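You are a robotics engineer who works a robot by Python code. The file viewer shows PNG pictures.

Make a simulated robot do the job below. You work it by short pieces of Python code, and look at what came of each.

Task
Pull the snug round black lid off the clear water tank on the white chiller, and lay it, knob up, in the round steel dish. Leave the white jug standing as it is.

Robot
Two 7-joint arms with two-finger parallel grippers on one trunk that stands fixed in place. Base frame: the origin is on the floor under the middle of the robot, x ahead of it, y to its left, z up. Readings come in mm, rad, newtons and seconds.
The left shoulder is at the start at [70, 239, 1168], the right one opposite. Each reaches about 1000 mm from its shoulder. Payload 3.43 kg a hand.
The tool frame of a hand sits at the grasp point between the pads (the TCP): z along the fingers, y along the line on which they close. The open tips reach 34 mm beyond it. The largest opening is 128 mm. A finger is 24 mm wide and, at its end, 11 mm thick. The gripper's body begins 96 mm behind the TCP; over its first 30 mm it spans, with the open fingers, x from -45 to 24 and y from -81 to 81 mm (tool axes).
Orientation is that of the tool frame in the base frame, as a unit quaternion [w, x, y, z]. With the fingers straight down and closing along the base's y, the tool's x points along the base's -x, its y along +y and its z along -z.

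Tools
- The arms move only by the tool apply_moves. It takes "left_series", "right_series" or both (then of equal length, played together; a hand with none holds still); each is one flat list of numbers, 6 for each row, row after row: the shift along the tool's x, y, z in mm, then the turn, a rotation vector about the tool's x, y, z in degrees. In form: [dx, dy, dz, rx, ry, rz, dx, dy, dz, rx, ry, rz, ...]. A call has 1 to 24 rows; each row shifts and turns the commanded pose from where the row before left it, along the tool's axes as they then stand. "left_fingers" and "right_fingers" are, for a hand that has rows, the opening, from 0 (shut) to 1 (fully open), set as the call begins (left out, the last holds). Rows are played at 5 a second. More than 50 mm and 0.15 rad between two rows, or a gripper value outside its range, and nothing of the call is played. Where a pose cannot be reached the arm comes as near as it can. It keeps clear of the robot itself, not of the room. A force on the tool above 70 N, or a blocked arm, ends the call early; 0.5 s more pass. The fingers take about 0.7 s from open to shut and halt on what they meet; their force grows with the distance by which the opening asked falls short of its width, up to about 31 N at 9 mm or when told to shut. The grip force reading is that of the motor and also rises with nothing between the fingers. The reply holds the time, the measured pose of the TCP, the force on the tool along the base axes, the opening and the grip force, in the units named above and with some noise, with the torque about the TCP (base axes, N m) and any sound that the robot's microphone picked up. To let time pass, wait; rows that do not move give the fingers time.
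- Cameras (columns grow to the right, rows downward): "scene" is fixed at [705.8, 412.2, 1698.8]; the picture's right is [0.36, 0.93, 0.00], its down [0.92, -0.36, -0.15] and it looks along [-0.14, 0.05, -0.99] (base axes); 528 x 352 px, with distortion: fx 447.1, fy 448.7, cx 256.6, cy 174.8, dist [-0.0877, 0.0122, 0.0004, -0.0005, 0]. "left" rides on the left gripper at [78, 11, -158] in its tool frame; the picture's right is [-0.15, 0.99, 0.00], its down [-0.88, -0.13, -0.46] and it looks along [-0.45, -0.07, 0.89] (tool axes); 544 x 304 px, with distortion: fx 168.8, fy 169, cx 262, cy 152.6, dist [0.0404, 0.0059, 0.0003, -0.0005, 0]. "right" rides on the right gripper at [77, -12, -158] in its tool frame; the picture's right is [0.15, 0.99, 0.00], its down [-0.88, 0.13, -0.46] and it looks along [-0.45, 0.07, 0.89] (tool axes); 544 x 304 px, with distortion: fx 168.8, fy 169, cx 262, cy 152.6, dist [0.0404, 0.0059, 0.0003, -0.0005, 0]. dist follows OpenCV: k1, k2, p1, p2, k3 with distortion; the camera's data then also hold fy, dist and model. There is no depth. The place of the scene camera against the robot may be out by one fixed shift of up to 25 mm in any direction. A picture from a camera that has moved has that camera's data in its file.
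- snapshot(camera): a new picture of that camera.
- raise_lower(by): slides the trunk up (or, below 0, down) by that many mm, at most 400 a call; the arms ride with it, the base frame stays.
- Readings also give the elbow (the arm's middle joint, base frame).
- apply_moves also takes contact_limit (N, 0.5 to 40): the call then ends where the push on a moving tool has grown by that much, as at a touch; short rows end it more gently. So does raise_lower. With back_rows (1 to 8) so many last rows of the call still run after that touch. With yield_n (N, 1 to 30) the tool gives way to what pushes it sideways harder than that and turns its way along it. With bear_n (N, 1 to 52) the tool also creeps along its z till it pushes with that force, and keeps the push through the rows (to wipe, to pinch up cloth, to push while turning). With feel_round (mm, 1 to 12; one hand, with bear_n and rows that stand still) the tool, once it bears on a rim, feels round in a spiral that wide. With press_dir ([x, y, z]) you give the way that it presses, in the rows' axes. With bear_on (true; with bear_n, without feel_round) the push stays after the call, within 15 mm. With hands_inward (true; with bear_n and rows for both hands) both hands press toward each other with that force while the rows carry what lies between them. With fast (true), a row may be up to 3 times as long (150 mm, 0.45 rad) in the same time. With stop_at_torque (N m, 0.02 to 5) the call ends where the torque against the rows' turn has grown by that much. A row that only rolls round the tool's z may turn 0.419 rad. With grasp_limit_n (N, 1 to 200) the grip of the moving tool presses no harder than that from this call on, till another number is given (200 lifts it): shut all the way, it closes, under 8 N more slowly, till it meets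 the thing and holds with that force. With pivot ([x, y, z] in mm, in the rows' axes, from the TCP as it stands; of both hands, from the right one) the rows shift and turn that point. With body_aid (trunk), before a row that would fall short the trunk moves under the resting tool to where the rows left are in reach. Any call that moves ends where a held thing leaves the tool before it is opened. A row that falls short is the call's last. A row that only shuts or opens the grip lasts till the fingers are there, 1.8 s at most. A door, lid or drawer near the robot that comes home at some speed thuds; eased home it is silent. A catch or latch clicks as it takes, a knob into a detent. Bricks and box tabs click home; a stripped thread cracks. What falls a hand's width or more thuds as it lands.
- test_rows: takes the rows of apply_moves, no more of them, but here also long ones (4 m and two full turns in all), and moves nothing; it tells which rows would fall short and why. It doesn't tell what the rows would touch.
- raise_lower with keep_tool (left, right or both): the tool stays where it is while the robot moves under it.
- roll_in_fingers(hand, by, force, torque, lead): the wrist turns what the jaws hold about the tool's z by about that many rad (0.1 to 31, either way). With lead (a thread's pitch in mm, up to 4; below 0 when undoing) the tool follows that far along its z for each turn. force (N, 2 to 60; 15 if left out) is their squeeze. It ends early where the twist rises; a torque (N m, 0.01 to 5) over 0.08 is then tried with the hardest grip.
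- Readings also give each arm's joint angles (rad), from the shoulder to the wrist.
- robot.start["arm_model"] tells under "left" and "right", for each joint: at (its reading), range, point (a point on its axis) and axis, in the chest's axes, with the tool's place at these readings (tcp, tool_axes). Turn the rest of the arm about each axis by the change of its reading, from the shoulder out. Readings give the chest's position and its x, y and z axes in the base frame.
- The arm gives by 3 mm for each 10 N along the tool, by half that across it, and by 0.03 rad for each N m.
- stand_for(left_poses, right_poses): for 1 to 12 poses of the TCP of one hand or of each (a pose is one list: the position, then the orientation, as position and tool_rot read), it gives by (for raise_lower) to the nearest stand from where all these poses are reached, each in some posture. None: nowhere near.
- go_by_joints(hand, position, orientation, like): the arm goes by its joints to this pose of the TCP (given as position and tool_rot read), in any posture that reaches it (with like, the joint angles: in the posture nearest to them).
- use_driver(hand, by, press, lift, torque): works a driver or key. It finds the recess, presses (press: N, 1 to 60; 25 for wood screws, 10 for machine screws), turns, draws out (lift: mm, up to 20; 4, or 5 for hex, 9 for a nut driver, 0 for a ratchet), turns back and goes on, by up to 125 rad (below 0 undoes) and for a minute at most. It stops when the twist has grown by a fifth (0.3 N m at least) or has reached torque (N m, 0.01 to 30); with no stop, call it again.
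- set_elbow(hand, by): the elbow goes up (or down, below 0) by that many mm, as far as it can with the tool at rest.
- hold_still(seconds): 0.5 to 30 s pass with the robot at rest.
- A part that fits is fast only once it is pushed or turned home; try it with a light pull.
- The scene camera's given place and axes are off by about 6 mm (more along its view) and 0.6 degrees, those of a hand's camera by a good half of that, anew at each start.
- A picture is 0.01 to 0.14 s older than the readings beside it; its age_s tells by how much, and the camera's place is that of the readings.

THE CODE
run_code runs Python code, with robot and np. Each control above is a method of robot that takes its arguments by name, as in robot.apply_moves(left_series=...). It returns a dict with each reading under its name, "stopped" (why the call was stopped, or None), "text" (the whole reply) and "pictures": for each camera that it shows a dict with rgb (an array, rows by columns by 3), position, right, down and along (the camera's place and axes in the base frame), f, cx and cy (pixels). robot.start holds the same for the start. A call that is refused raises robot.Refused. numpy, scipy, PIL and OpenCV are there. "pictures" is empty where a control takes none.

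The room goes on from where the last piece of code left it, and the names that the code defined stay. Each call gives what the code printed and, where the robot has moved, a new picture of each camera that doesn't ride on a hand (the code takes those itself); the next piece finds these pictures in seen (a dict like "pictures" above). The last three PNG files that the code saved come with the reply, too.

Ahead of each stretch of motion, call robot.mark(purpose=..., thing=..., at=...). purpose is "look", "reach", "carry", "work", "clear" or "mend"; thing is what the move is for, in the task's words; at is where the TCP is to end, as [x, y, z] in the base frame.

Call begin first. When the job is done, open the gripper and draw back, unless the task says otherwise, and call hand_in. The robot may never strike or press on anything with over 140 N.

Request:
begin()

```text
The code runs in /workdir/runs/start0.
time_s: 0.0
left_position: [384.0, 452.3, 1012.9]
left_tool_rot: [0.0, 0.0, 1.0, -0.001]
left_ft_force: [0.1, 0.6, 0.2]
left_torque: [0.0, 0.01, 0.03]
left_finger_gap: 127.7
left_gripper_force: 0.0
left_joint angles: [0.688, 1.389, -0.305, 2.29, 1.724, -1.955, 0.838]
left_elbow: [150.4, 657.9, 1119.3]
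right_position: [657.6, 75.4, 1099.6]
right_tool_rot: [0.0, -0.001, 1.0, -0.001]
right_ft_force: [-0.1, 0.5, -0.2]
right_torque: [-0.01, 0.01, 0.02]
right_finger_gap: 128.1
right_gripper_force: 0.0
right_joint angles: [1.719, 0.0, -1.312, 1.129, -1.546, 1.864, -1.99]
right_elbow: [492.0, -205.8, 1241.0]
trunk travel left (down, up): [-648.0, 292.0]
chest position: [4.0, 2.4, 1168.3]
chest axes: [[1.0, 0.0, -0.0037], [0.0, 1.0, -0.0022], [0.0037, 0.0022, 1.0]]
at 0 s; pictures: scene
```

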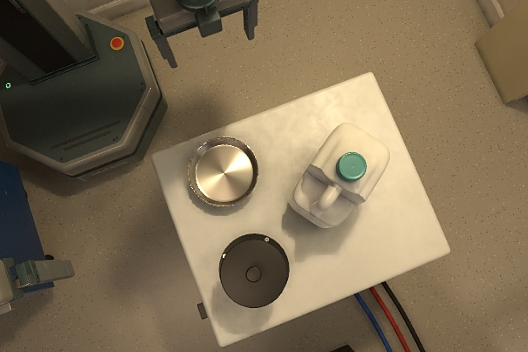

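```python
from PIL import Image
import cv2
print(robot.start.keys())
print({k:v for k,v in robot.start['pictures']['scene'].items() if k!='rgb'})
P={}
for c in ['scene','left','right']:
    r=robot.snapshot(camera=c)
    p=r['pictures'][c]; P[c]=p
    print(c,{k:v for k,v in p.items() if k!='rgb'})
    im=Image.fromarray(p['rgb']); im.resize((im.width*3,im.height*3),Image.LANCZOS).save(f'{c}.png')
print(robot.start['arm_model'])
```

```text
dict_keys(['stopped', 'text', 'time_s', 'left_position', 'left_tool_rot', 'left_ft_force', 'left_torque', 'left_finger_gap', 'left_gripper_force', 'left_joint angles', 'left_elbow', 'right_position', 'right_tool_rot', 'right_ft_force', 'right_torque', 'right_finger_gap', 'right_gripper_force', 'right_joint angles', 'right_elbow', 'trunk travel left (down, up)', 'chest position', 'chest axes', 'pictures', 'arm_model'])
{'position': array([ 705.8,  412.2, 1698.8]), 'right': array([0.3645, 0.9312, 0.    ]), 'down': array([ 0.9213, -0.3606, -0.1457]), 'along': array([-0.1356,  0.0531, -0.9893]), 'f': 447.1, 'cx': 256.6, 'cy': 174.8, 'fy': 448.7, 'dist': array([-0.0877,  0.0122,  0.0004, -0.0005,  0.    ]), 'model': 'radial', 'age_s': 0.106}
scene {'position': array([ 705.8,  412.2, 1698.8]), 'right': array([0.3645, 0.9312, 0.    ]), 'down': array([ 0.9213, -0.3606, -0.1457]), 'along': array([-0.1356,  0.0531, -0.9893]), 'f': 447.1, 'cx': 256.6, 'cy': 174.8, 'fy': 448.7, 'dist': array([-0.0877,  0.0122,  0.0004, -0.0005,  0.    ]), 'model': 'radial', 'age_s': 0.106}
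left {'position': array([ 308.9,  464.1, 1171.1]), 'right': array([ 0.1451,  0.9894, -0.0012]), 'down': array([ 0.8811, -0.1286,  0.4552]), 'along': array([ 0.4503, -0.067 , -0.8903]), 'f': 168.8, 'cx': 262.0, 'cy': 152.6, 'fy': 169.0, 'dist': array([ 0.0404,  0.0059,  0.0003, -0.0005,  0.    ]), 'model': 'radial', 'age_s': 0.052}
right {'position': array([ 580.6,   63.5, 1257.7]), 'right': array([-0.146 ,  0.9893, -0.0018]), 'down': array([0.8815, 0.1309, 0.4536]), 'along': array([ 0.449 ,  0.0647, -0.8912]), 'f': 168.8, 'cx': 262.0, 'cy': 152.6, 'fy': 169.0, 'dist': array([ 0.0404,  0.0059,  0.0003, -0.0005,  0.    ]), 'model': 'radial', 'age_s': 0.052}
{'left': {'at': [0.68818, 1.38876, -0.30543, 2.29057, 1.72351, -1.95547, 0.83811], 'range': [[-1.15192, 2.96706], [-0.40143, 2.56563], [-2.56563, 2.56563], [0.03491, 2.51327], [-2.86234, 2.86234], [-2.00713, 2.00713], [-3.00197, 3.00197]], 'point': [[65.7, 160.7, 1.0], [65.7, 236.8, 1.1], [80.6, 363.3, -16.5], [145.3, 656.5, -45.2], [234.6, 605.1, 0.2], [376.0, 447.2, 86.4], [376.3, 447.4, 31.4]], 'axis': [[0.0, -1.0, -0.0022], [0.7701, -0.0014, 0.6379], [-0.1154, -0.9838, 0.1372], [0.3668, -0.1706, -0.9145], [-0.618, 0.6901, -0.3766], [-0.7431, -0.6692, -0.0069], [-0.0061, -0.0036, 1.0]], 'slides': [False, False, False, False, False, False, False], 'tcp': [377.4, 448.0, -149.6], 'tool_axes': [[-1.0, -0.0004, -0.0061], [-0.0005, 1.0, 0.0036], [0.0061, 0.0036, -1.0]]}, 'right': {'at': [1.71863, -0.0007, -1.31301, 1.12853, -1.54654, 1.86384, -1.98968], 'range': [[-1.15192, 2.96706], [-0.40143, 2.56563], [-2.56563, 2.56563], [0.03491, 2.51327], [-2.86234, 2.86234], [-2.00713, 2.00713], [-3.00197, 3.00197]], 'point': [[65.7, -165.9, 0.2], [65.7, -242.0, 0.1], [192.8, -242.0, 19.5], [487.9, -210.3, 73.0], [559.4, -129.7, 105.6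], [648.1, 70.2, 173.0], [648.5, 70.4, 118.0]], 'axis': [[0.0, -1.0, -0.0022], [0.1509, 0.0022, -0.9885], [0.9885, 0.0003, 0.1509], [-0.1458, -0.2571, 0.9553], [0.3877, 0.8736, 0.2943], [-0.9135, 0.4069, -0.0046], [0.0065, 0.0033, -1.0]], 'slides': [False, False, False, False, False, False, False], 'tcp': [649.7, 71.0, -63.0], 'tool_axes': [[-1.0, 0.0002, -0.0065], [0.0002, 1.0, 0.0033], [0.0065, 0.0033, -1.0]]}}
at 0 s; pictures: scene.png, left.png, right.png
```

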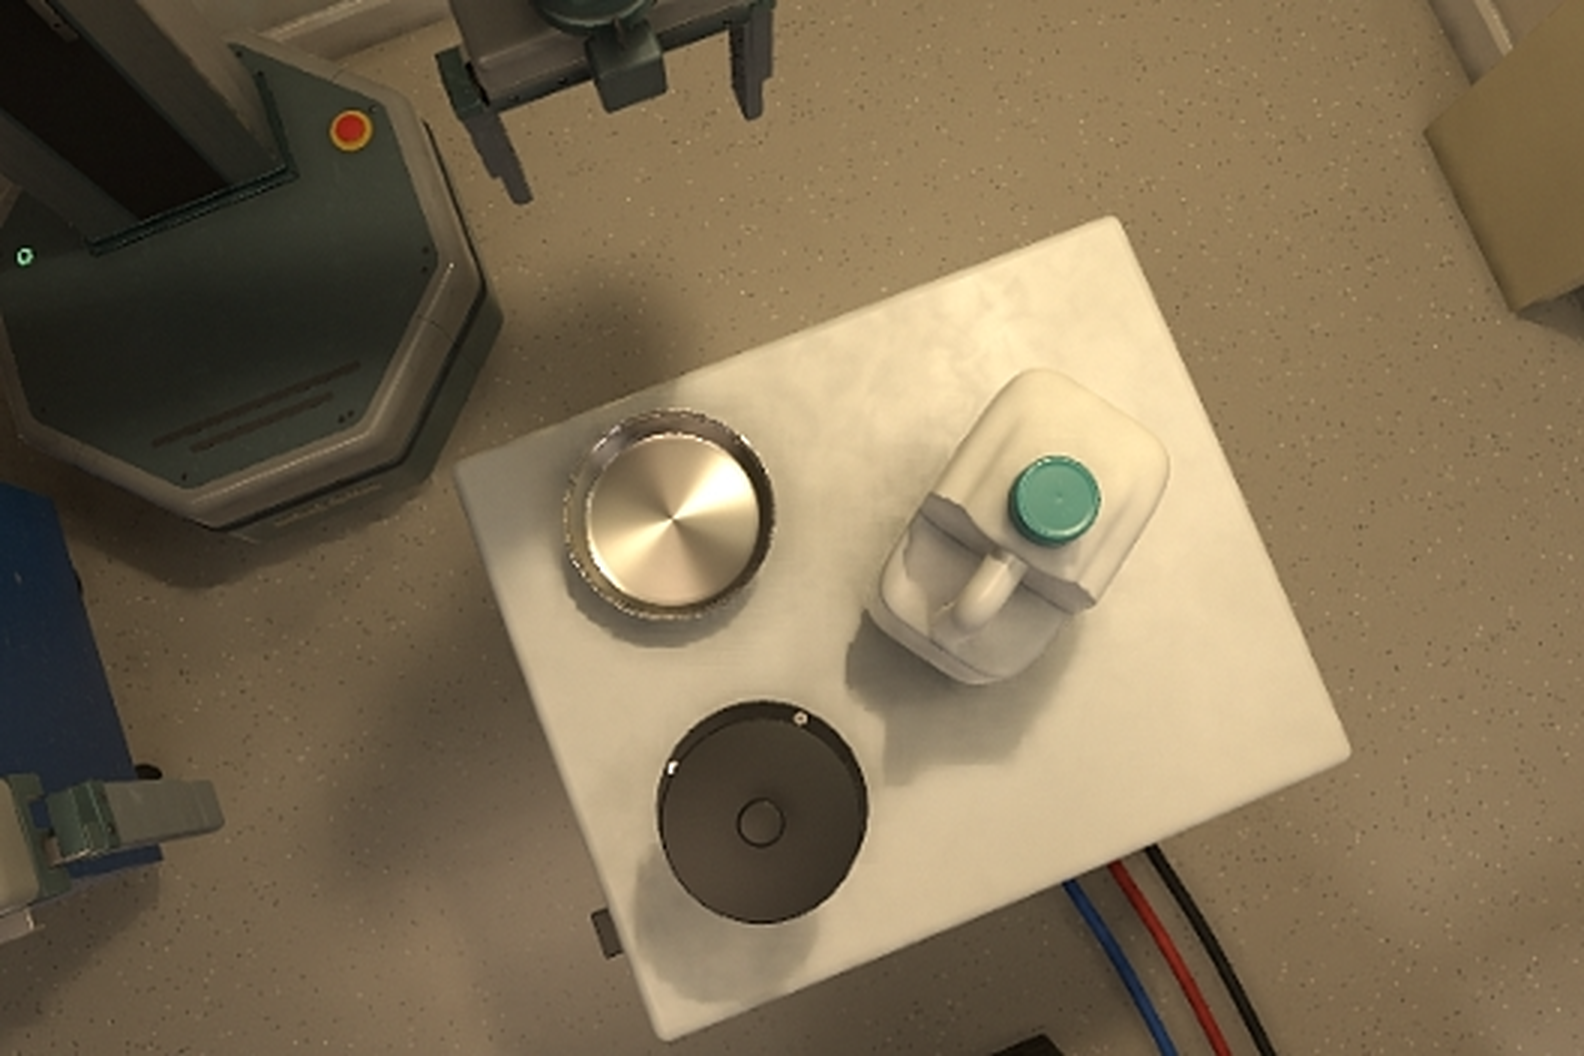

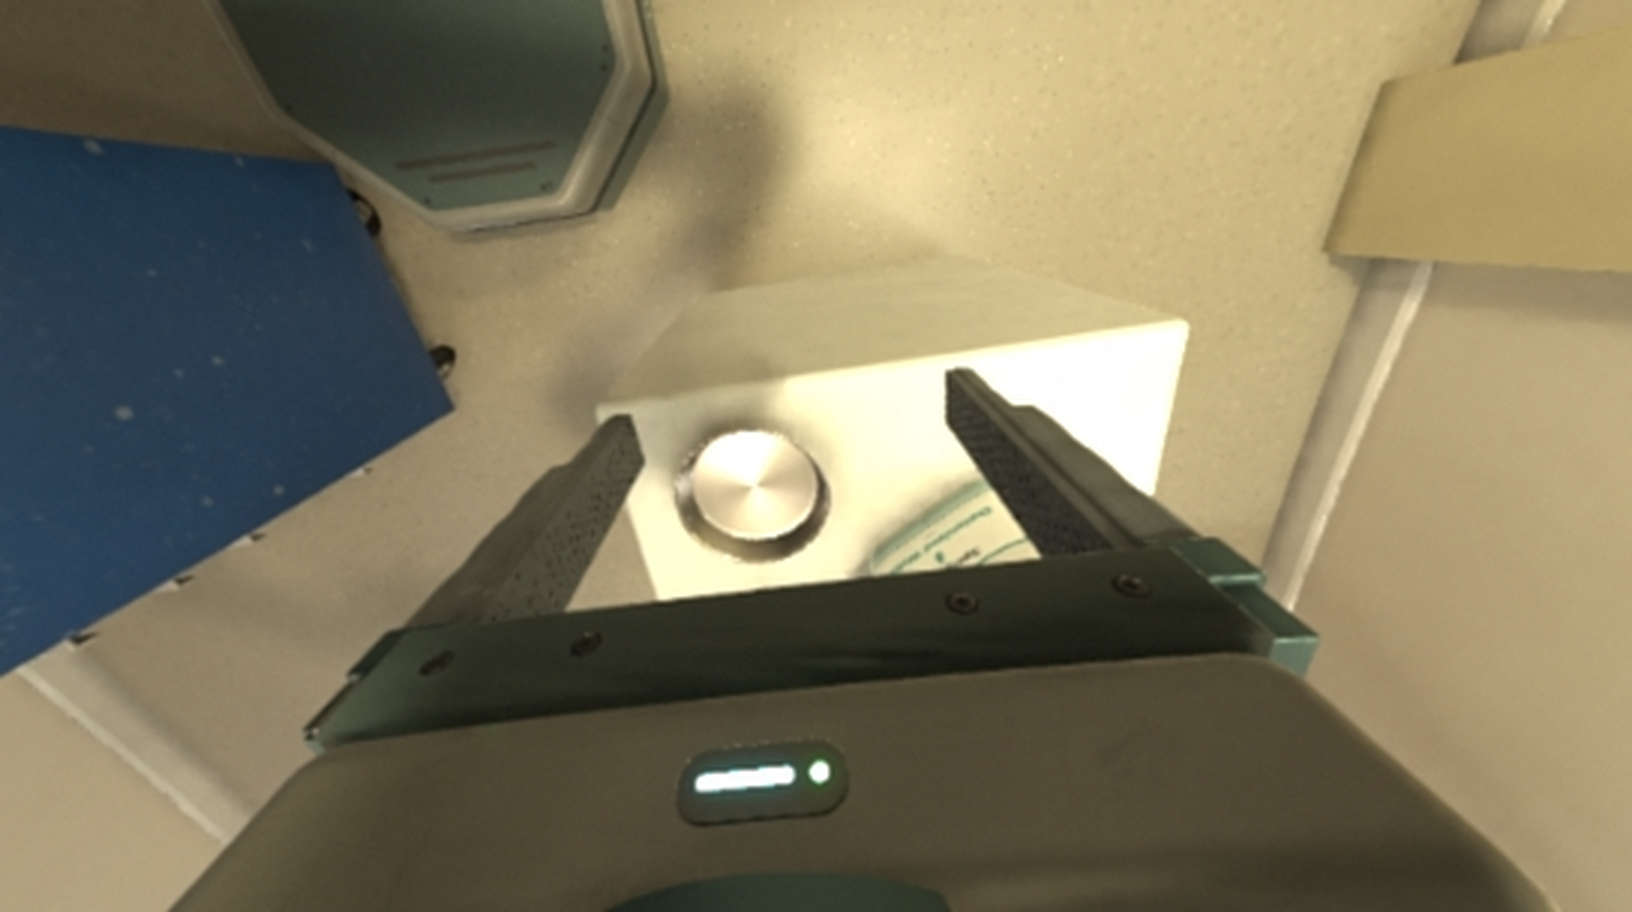

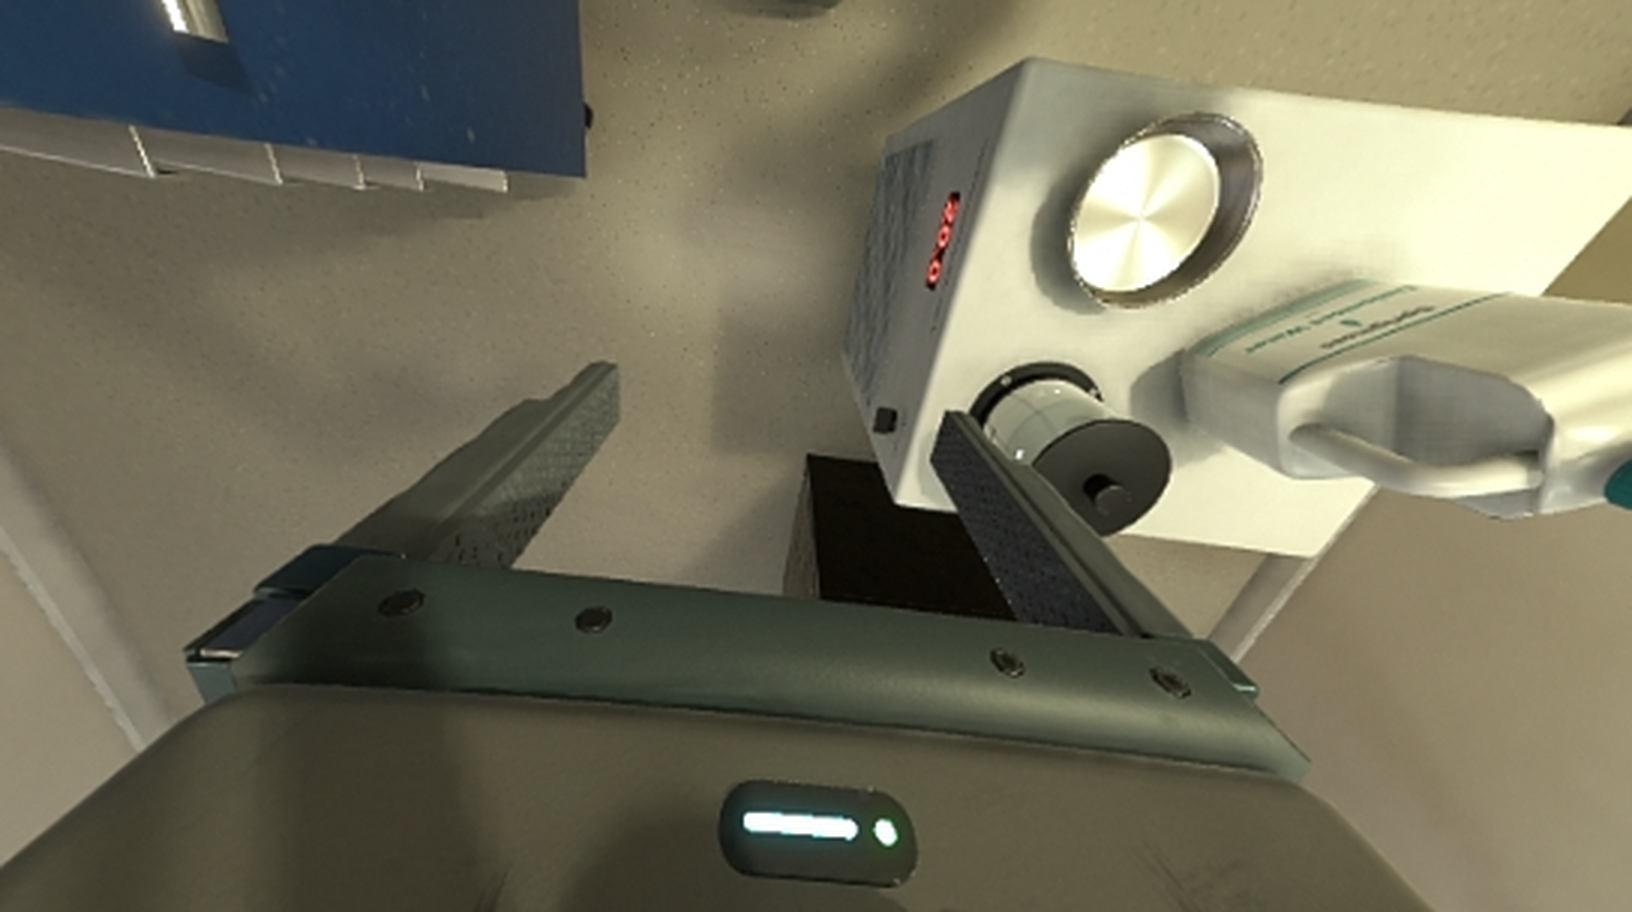

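```python
def crop(p,x0,y0,x1,y1,s,name,gamma=1.0):
    a=p['rgb'][y0:y1,x0:x1].astype(float)/255
    a=(a**gamma*255).astype(np.uint8)
    im=cv2.resize(a,None,fx=s,fy=s,interpolation=cv2.INTER_CUBIC)
    im=np.ascontiguousarray(im)
    for x in range((x0//10+1)*10,x1,10):
        X=int((x-x0+0.5)*s); cv2.line(im,(X,0),(X,8),(255,0,0),1); cv2.putText(im,str(x),(X-12,20),0,0.4,(255,0,0),1)
    for y in range((y0//10+1)*10,y1,10):
        Y=int((y-y0+0.5)*s); cv2.line(im,(0,Y),(8,Y),(255,0,0),1); cv2.putText(im,str(y),(10,Y+4),0,0.4,(255,0,0),1)
    Image.fromarray(im).save(name)
def ray(p,u,v):
    K=np.array([[p['f'],0,p['cx']],[0,p['fy'],p['cy']],[0,0,1]])
    n=cv2.undistortPoints(np.array([[[u,v]]],float),K,np.array(p['dist']))[0,0]
    d=p['right']*n[0]+p['down']*n[1]+p['along']
    return p['position'],d/np.linalg.norm(d)
def proj(p,X):
    X=np.atleast_2d(X)-p['position']
    c=np.stack([X@p['right'],X@p['down'],X@p['along']],1)
    K=np.array([[p['f'],0,p['cx']],[0,p['fy'],p['cy']],[0,0,1]])
    return cv2.projectPoints(c,np.zeros(3),np.zeros(3),K,np.array(p['dist']))[0][:,0]
def tri(*obs):
    A=np.zeros((3,3));b=np.zeros(3);R=[]
    for p,u,v in obs:
        o,d=ray(p,u,v);M=np.eye(3)-np.outer(d,d);A+=M;b+=M@o;R.append((o,M))
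    X=np.linalg.solve(A,b)
    return X.round(1),[round(float(np.linalg.norm(M@(X-o))),1) for o,M in R]
def onz(p,u,v,z):
    o,d=ray(p,u,v);return o+d*(z-o[2])/d[2]
crop(P['scene'],205,220,305,320,10,'a.png',0.6)
crop(P['right'],310,105,410,190,11,'b.png',0.6)
crop(P['right'],335,20,435,115,10,'c.png',1)
```

```text
at 0 s; pictures: a.png, b.png, c.png
```

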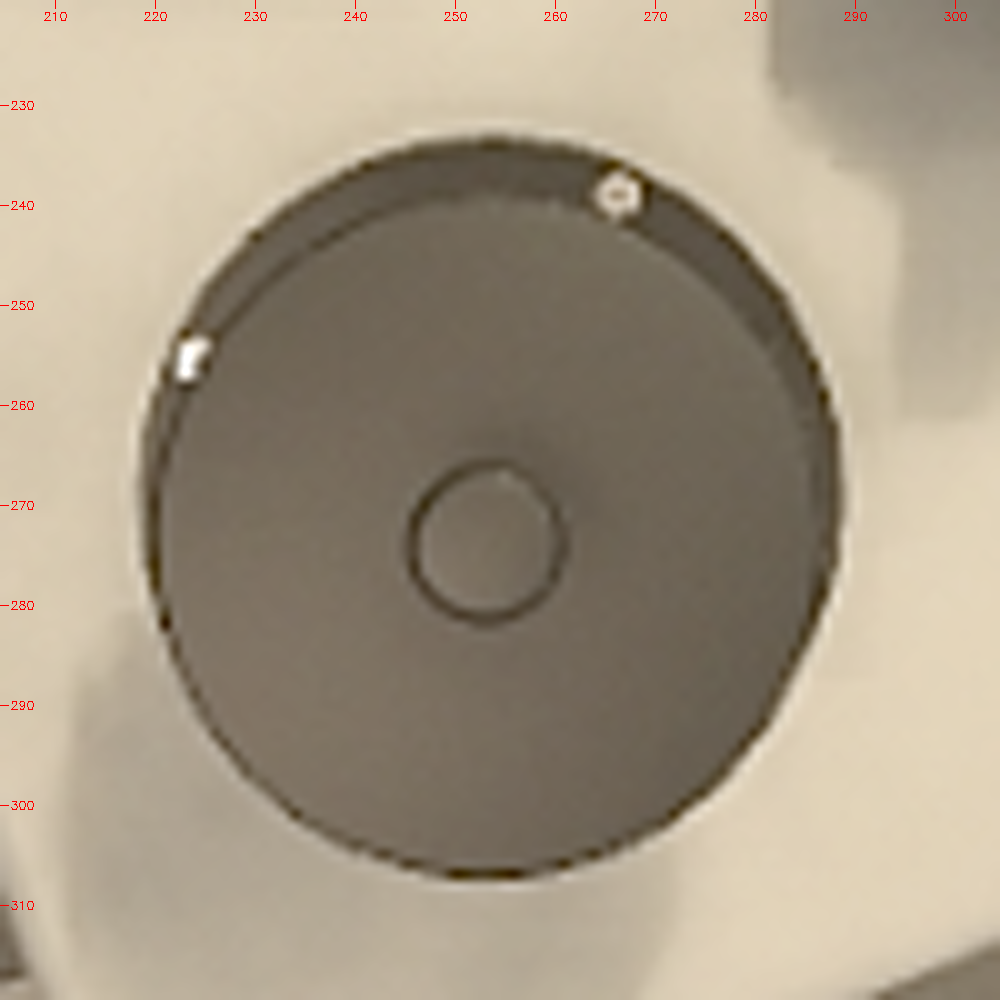

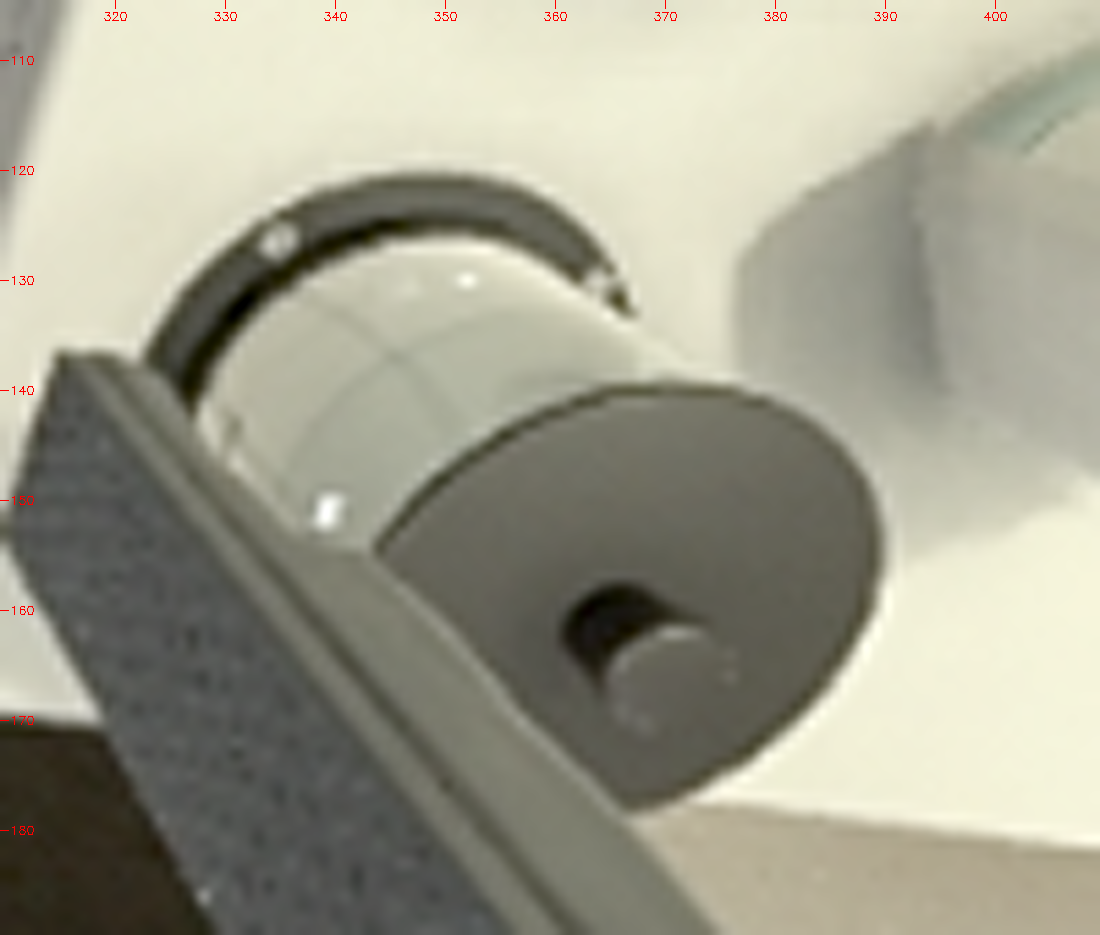

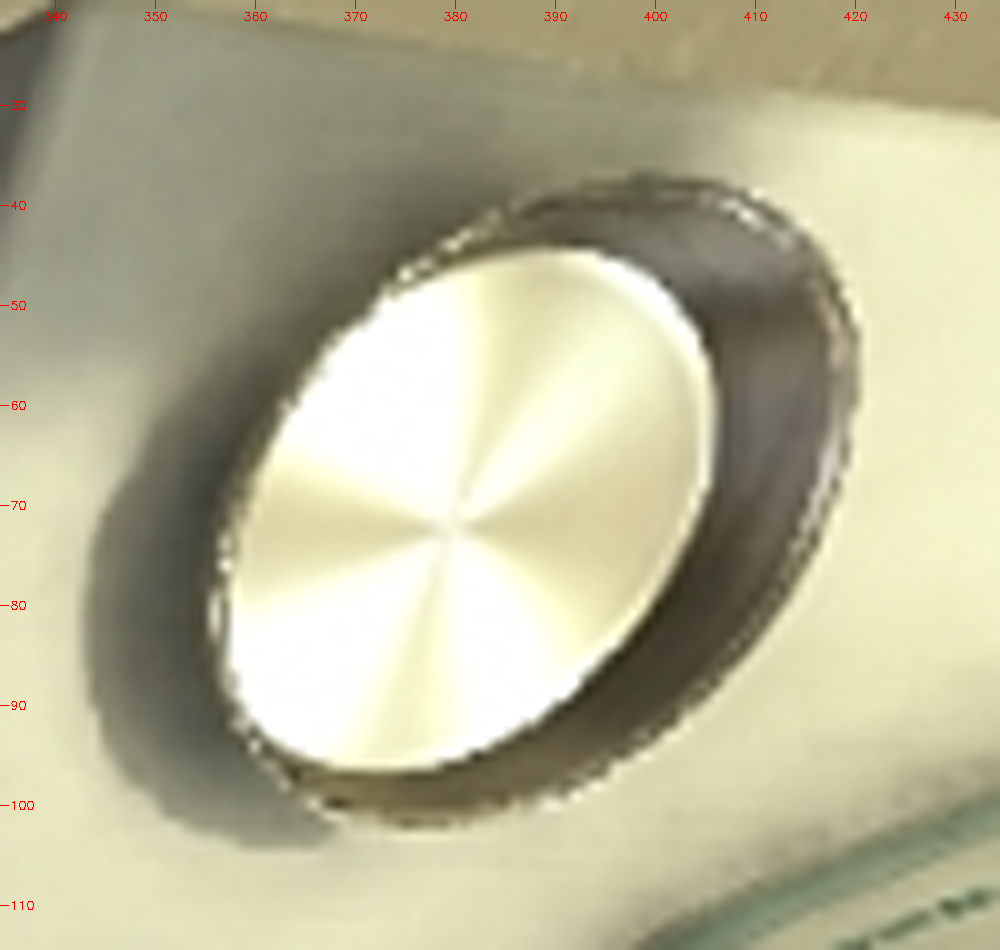

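```python
S,L,Rr=P['scene'],P['left'],P['right']
def q(x,y): return ((x+.5)/3-.5,(y+.5)/3-.5)
print('knob top',tri((S,253.1,273.7),(Rr,370.7,166.2)))
print('dish c',tri((S,*q(672,519)),(Rr,379.7,72.2)), tri((L,*q(754,484)),(Rr,379.7,72.2)),tri((L,*q(754,484)),(S,*q(672,519))))
print('screw1',tri((S,223.5,255.2),(Rr,334.8,126.3)))
print('screw2',tri((S,266.2,238.8),(Rr,364,130.3)))
print('corner near right',tri((S,*q(456,465)),(Rr,*q(1028,58))),tri((L,*q(598,408)),(Rr,*q(1028,58))))
print('corner near left',tri((S,*q(1116,214)),(L,*q(1188,320))))
print('corner far right',tri((S,*q(663,1042)),(Rr,*q(895,505))))
print('corner far left',tri((S,*q(1353,759)),(Rr,*q(1314,557))))
print('handle',tri((S,*q(1003,565)),(Rr,*q(1540,470))))
crop(S,175,125,275,220,10,'a.png',1)
crop(L,210,125,300,200,11,'b.png',1)
crop(Rr,380,80,544,190,7,'c.png',1)
```

```text
knob top (array([765.2, 381.4, 873.2]), [7.3, 7.3])
dish c (array([546.1, 397.4, 715.3]), [6.3, 6.3]) (array([554.9, 391.7, 725.6]), [3.0, 3.0]) (array([545.2, 397.9, 748.4]), [1.0, 1.0])
screw1 (array([715.3, 330.7, 714.1]), [7.4, 7.4])
screw2 (array([716. , 430.8, 712.8]), [6.9, 6.9])
corner near right (array([440.8, 257.5, 687.8]), [5.5, 5.5]) (array([456.4, 252.9, 709.6]), [6.0, 6.0])
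corner near left (array([449.7, 790.7, 729. ]), [7.4, 7.4])
corner far right (array([894.7, 253. , 709.3]), [8.0, 8.0])
corner far left (array([896.9, 805.3, 699.8]), [5.7, 5.7])
handle (array([673.7, 566.9, 943.1]), [2.3, 2.3])
at 0 s; pictures: a.png, b.png, c.png
```

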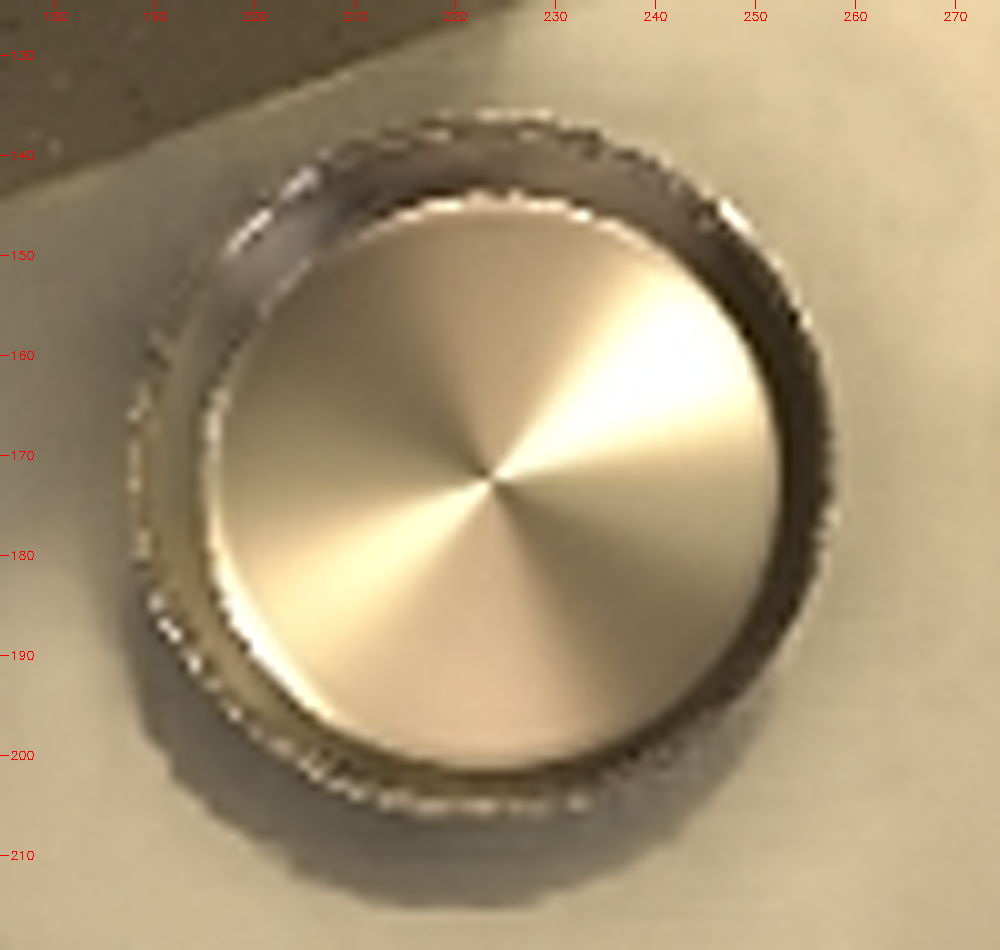

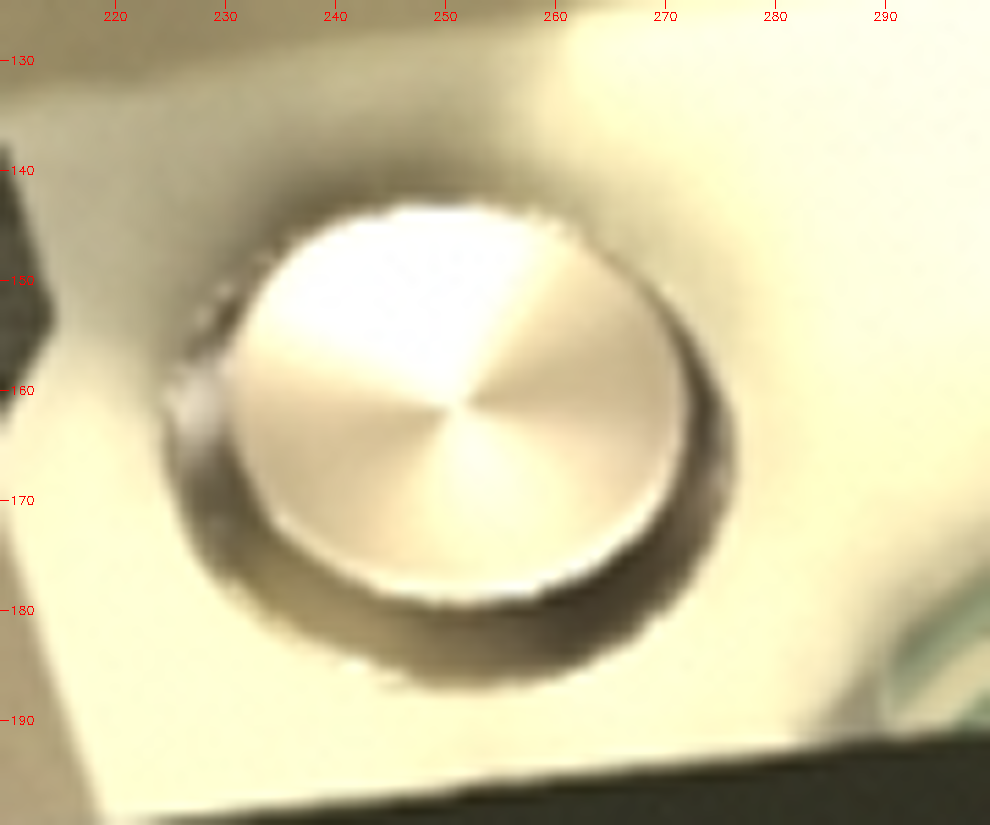

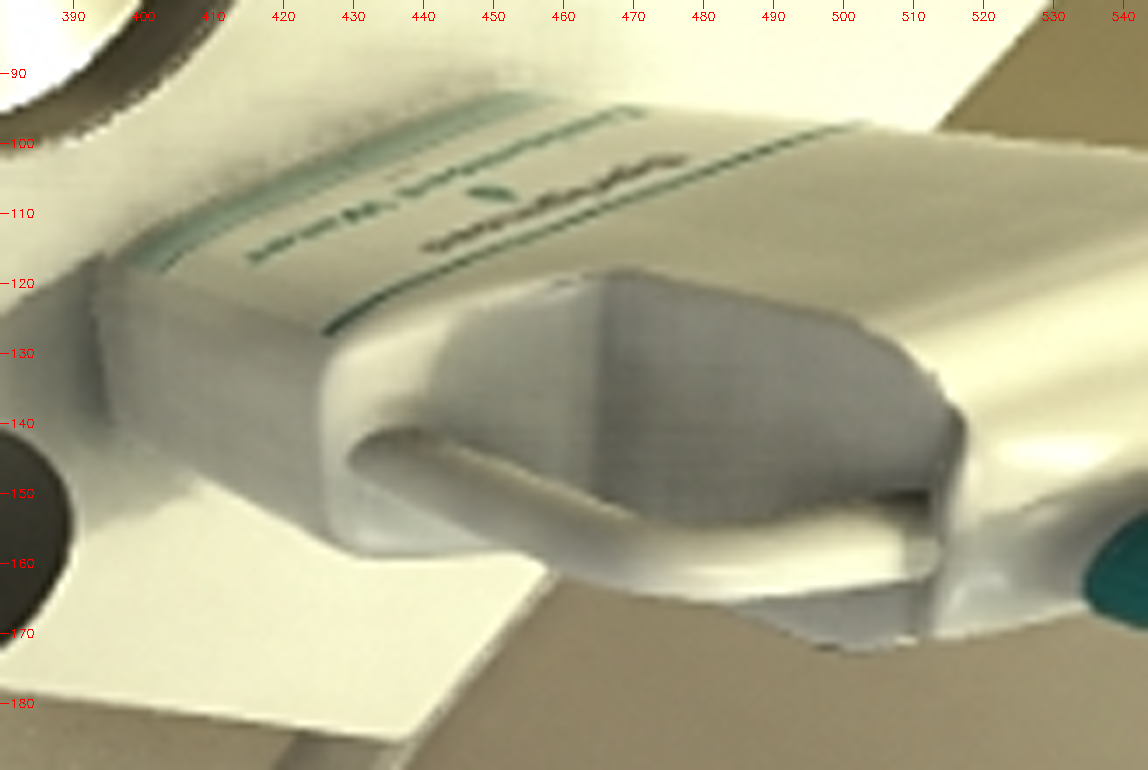

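```python
from scipy.optimize import least_squares
from scipy.spatial.transform import Rotation as Rot
def adj(p,x):
    R=Rot.from_rotvec(np.radians(x[3:6])).as_matrix()
    o=dict(p);o['position']=p['position']+x[:3]
    for k in ['right','down','along']:o[k]=R@p[k]
    return o
obs={'knob':[('S',253.1,273.7),('R',370.7,166.2)],
'dish':[('S',223.6,172.5),('R',379.7,72.2),('L',251.1,161.5)],
's1':[('S',223.5,255.2),('R',334.8,126.3)],'s2':[('S',266.2,238.8),('R',364,130.3)],
'c1':[('S',*q(456,465)),('R',*q(1028,58)),('L',*q(598,408))],
'c2':[('S',*q(1116,214)),('L',*q(1188,320))],
'c3':[('S',*q(663,1042)),('R',*q(895,505))],
'c4':[('S',*q(1353,759)),('R',*q(1314,557))]}
names=list(obs);C={'S':S,'L':L,'R':Rr}
X0=np.concatenate([np.zeros(18)]+[tri(*[(C[c],u,v) for c,u,v in obs[n]])[0] for n in names])
def res(x):
    cams={'S':adj(S,x[:6]),'L':adj(L,x[6:12]),'R':adj(Rr,x[12:18])}
    r=list(x[:3]/13)+list(x[3:6]/.4)+list(x[6:9]/2.5)+list(x[9:12]/.3)+list(x[12:15]/2.5)+list(x[15:18]/.3)
    pts=dict(zip(names,x[18:].reshape(-1,3)))
    for n in names:
        for c,u,v in obs[n]:
            r+=list((proj(cams[c],pts[n])[0]-[u,v])/(1.0 if n[0]=='c' else .4))
    z=np.mean([pts[k][2] for k in ['c1','c2','c3','c4']])
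    r+=[(pts[k][2]-z)/1 for k in ['c1','c2','c3','c4']]+[(pts['dish'][2]-z-4)/2,(pts['s1'][2]-pts['s2'][2])/.5]
    return np.array(r)
sol=least_squares(res,X0);x=sol.x
np.set_printoptions(suppress=True,precision=2)
print(x[:18].reshape(3,6),sol.cost)
pts=dict(zip(names,x[18:].reshape(-1,3)));print(pts)
S2,L2,R2=adj(S,x[:6]),adj(L,x[6:12]),adj(Rr,x[12:18])
for n,(u,v),z in [('jug cap',q(1056,499),985),('jug corner a',q(878,600),850),('jug a low',q(868,610),720),('jug b',q(975,683),850),('jug c',q(930,495),940),('jug d',q(1030,370),930)]:
    print(n,onz(S2,u,v,z))
for nm,p in (('left',L),('right',Rr)):
    T=np.array(robot.start[nm+'_position'])
    for sy in (-1,1):
        for sx in (-1,1):
            X=T+[12*sx,64*sy,-34]
            print(nm,sx,sy,(proj(p,X)[0]+.5)*3,(proj(S2,X)[0]+.5)*3)
print(robot.stand_for(left_poses=[[772,381,885,0,0,1,0],[772,381,950,0,0,1,0],[554,394,760,0,0,1,0]])['text'])
```

```text
[[13.64 -4.36 -2.43 -0.18 -0.08  0.09]
 [-1.36 -0.81  0.85 -0.02  0.17 -0.16]
 [ 0.86  0.97 -0.76  0.17 -0.3  -0.03]] 9.1898583315171
{'knob': array([773.08, 377.99, 877.47]), 'dish': array([556.42, 391.56, 724.13]), 's1': array([723.75, 327.07, 721.49]), 's2': array([724.3 , 425.6 , 721.48]), 'c1': array([457.57, 253.55, 716.03]), 'c2': array([456.39, 792.3 , 716.33]), 'c3': array([901.96, 251.54, 716.46]), 'c4': array([901.79, 791.59, 716.35])}
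jug cap [665.42 592.14 985.  ]
jug corner a [673.5  496.33 850.  ]
jug a low [670.55 500.4  720.  ]
jug b [744.17 533.78 850.  ]
jug c [633.55 537.1  940.  ]
jug d [584.98 622.28 930.  ]
left -1 -1 [624.28 404.17] [520.66 154.69]
left 1 -1 [640.89 456.96] [534.6  191.74]
left -1 1 [945.94 358.96] [730.61  77.41]
left 1 1 [946.04 416.35] [745.66 113.69]
right -1 -1 [630.62 364.46] [-57.06 873.41]
right 1 -1 [630.35 421.32] [-42.57 921.86]
right -1 1 [950.82 409.95] [187.64 778.8 ]
right 1 1 [934.28 462.26] [203.39 827.31]
by: 0.0
at 0 s; pictures: scene
```

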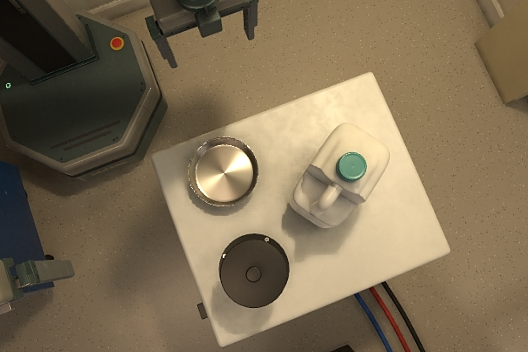

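```python
crop(L,190,110,340,170,9,'a.png',.7)
crop(Rr,185,110,335,170,9,'b.png',.7)
crop(S,135,0,275,80,9,'c.png',.7)
def Rq(qw): return Rot.from_quat([qw[1],qw[2],qw[3],qw[0]])
R0=Rq([0,0,1,0])
def rows_from(path,R=R0):
    d=np.diff(np.array(path,float),axis=0)
    out=[]
    for v in d: out+=list(R.inv().apply(v))+[0,0,0]
    return [float(a) for a in out]
def bez(ctrl,n):
    ctrl=np.array(ctrl,float);from math import comb
    t=np.linspace(0,1,400);k=len(ctrl)-1
    B=sum(comb(k,i)*((1-t)**(k-i)*t**i)[:,None]*ctrl[i] for i in range(k+1))
    s=np.r_[0,np.cumsum(np.linalg.norm(np.diff(B,axis=0),axis=1))]
    u=np.linspace(0,1,n+1);u=0.75*(3*u**2-2*u**3)+0.25*u
    return np.stack([np.interp(u*s[-1],s,B[:,j]) for j in range(3)],1)
p0=np.array(robot.start['left_position'])
path=bez([p0,[560,385,1025],[773,378,1040],[773,378,945]],14)
print(path,np.linalg.norm(np.diff(path,axis=0),axis=1))
full=list(path)+[[773,378,888],[773,378,950],[556,392,950],[556,392,770]]
print(robot.test_rows(left_series=rows_from(full))['text'])
```

```text
[[ 384.    452.3  1012.9 ]
 [ 395.63  447.96 1013.7 ]
 [ 415.36  441.05 1015.04]
 [ 442.01  432.54 1016.78]
 [ 474.36  423.31 1018.69]
 [ 511.14  414.11 1020.45]
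 [ 550.99  405.49 1021.63]
 [ 592.48  397.83 1021.67]
 [ 634.15  391.35 1019.93]
 [ 674.35  386.16 1015.57]
 [ 711.21  382.31 1007.53]
 [ 742.12  379.77  994.54]
 [ 763.08  378.45  976.27]
 [ 771.69  378.05  957.35]
 [ 773.    378.    945.  ]] [12.44 20.94 28.03 33.7  37.95 40.78 42.2  42.2  40.77 37.92 33.62 27.84
 20.79 12.42]
every row is in reach
at 0 s; pictures: scene, a.png, b.png, c.png
```

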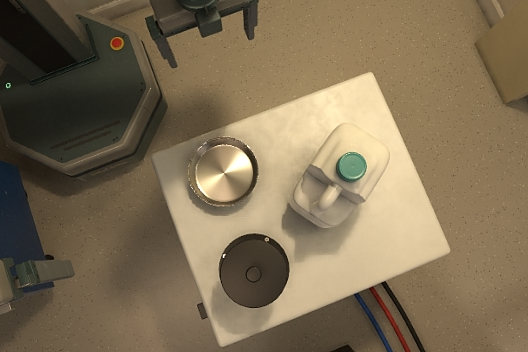

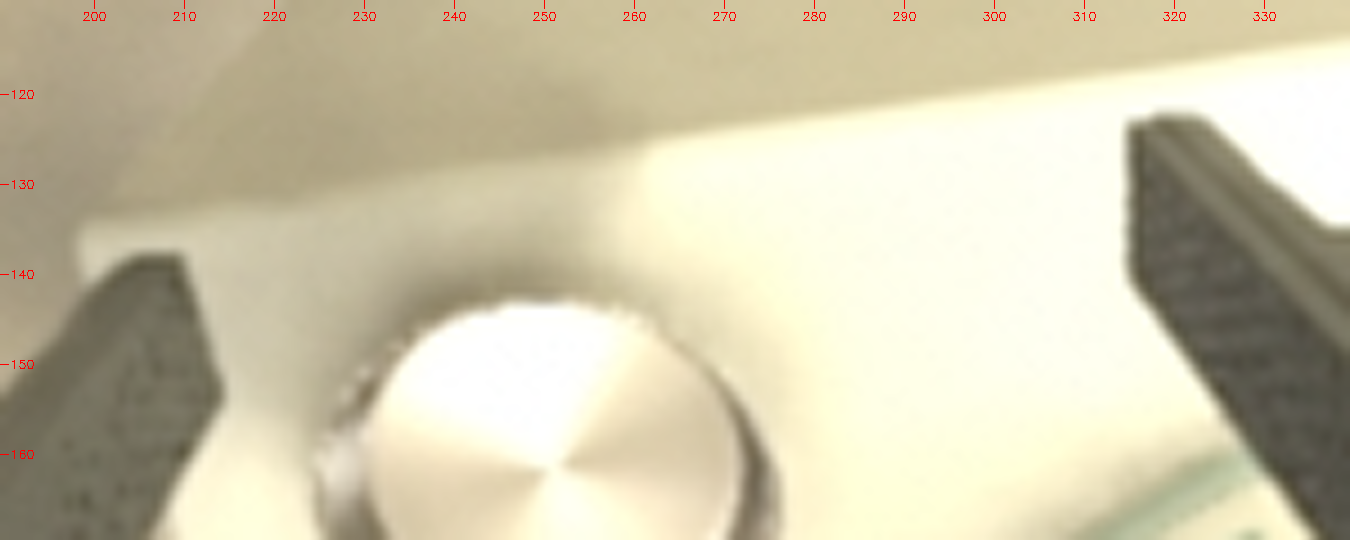

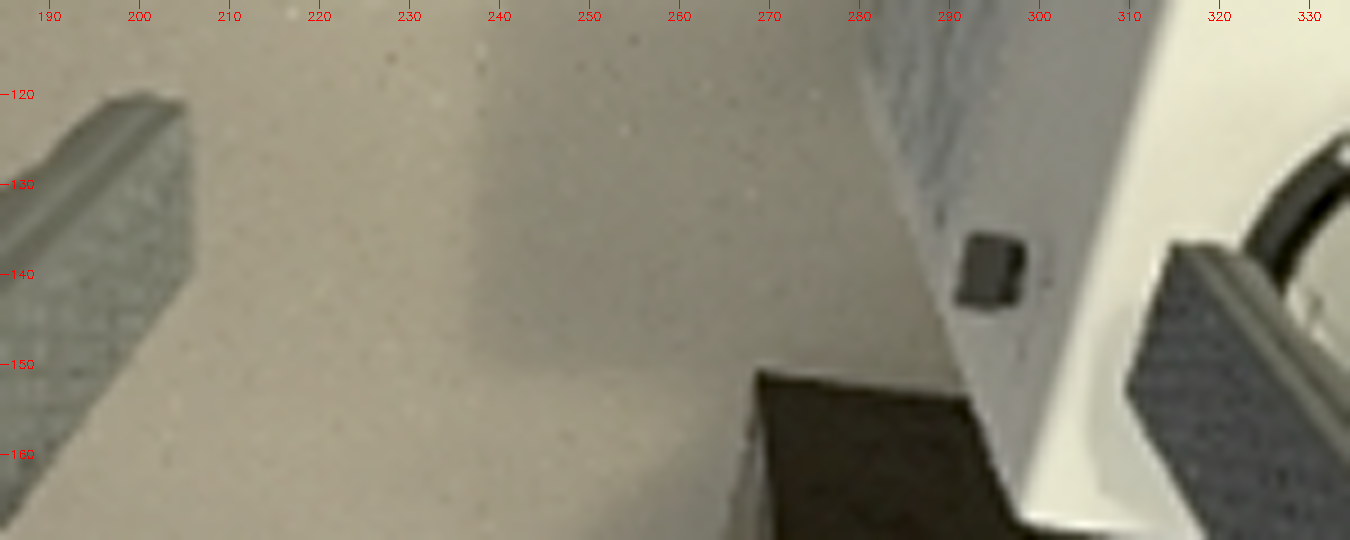

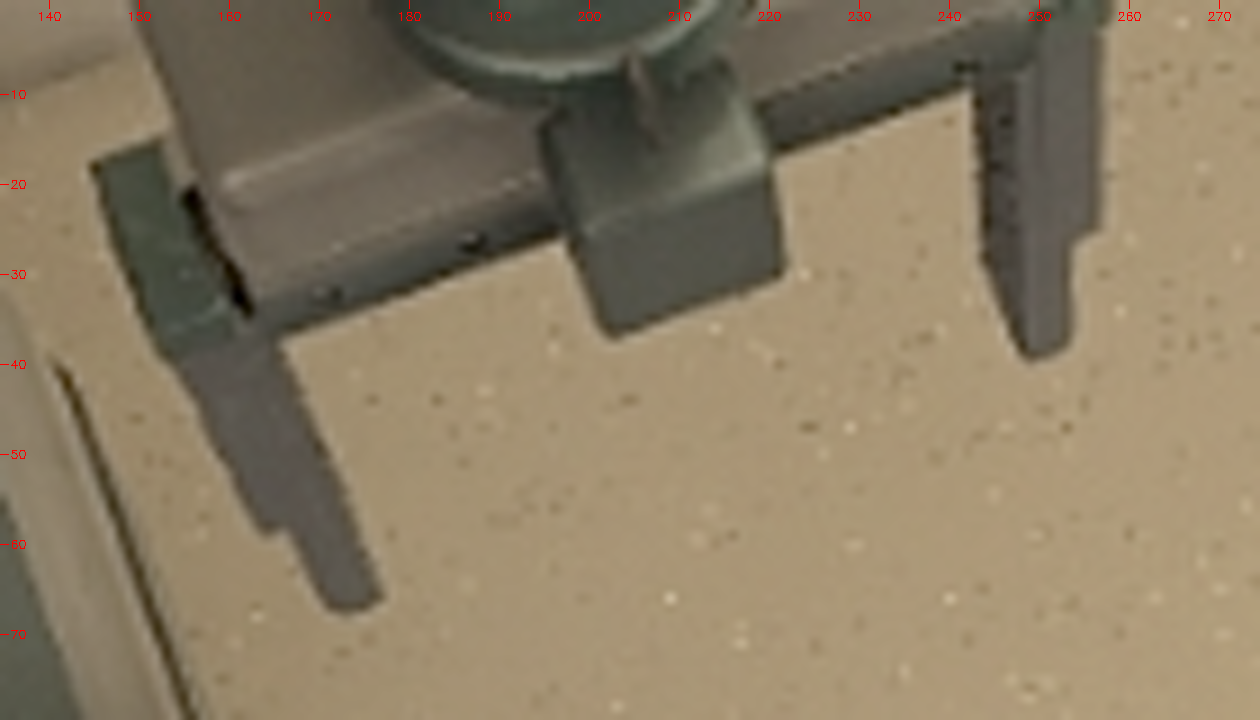

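```python
path=bez([p0,[560,392,1005],[773,378,1005],[773,378,935]],14)
robot.mark(purpose="reach",thing="knob of the round black lid",at=[773,378,890])
r=robot.apply_moves(left_series=rows_from(path),left_fingers=0.48)
print(r['text'])
cmd=path[-1].copy()
L1r=robot.snapshot(camera='left');L1=L1r['pictures']['left']
print(L1r['text'])
crop(L1,0,0,544,304,3,'a.png',.8)
crop(L1,200,60,330,180,9,'b.png',.6)
```

```text
time_s: 4.1
left_position: [773.3, 378.2, 935.6]
left_tool_rot: [-0.001, 0.0, 1.0, -0.001]
left_ft_force: [-0.2, -1.0, 0.3]
left_torque: [0.01, -0.02, -0.02]
left_finger_gap: 61.6
left_gripper_force: 0.0
left_joint angles: [1.463, 0.597, -1.278, 0.953, 1.361, -1.705, 0.33]
left_elbow: [440.6, 455.2, 1137.8]
right_position: [657.7, 75.5, 1099.4]
right_tool_rot: [-0.001, -0.001, 1.0, -0.001]
right_ft_force: [-0.8, -0.2, 0.1]
right_torque: [0.01, 0.01, -0.03]
right_finger_gap: 128.1
right_gripper_force: 0.1
right_joint angles: [1.719, -0.002, -1.312, 1.133, -1.546, 1.866, -1.984]
right_elbow: [491.4, -206.9, 1237.3]
left joints allow a turn about the tool's z of: [3.316, -2.618]
trunk travel left (down, up): [-648.0, 292.0]
chest position: [6.8, 2.0, 1167.9]
chest axes: [[1.0, 0.0, -0.0051], [0.0, 1.0, -0.0015], [0.0051, 0.0015, 1.0]]
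taken
at 4 s; pictures: scene, a.png, b.png
```

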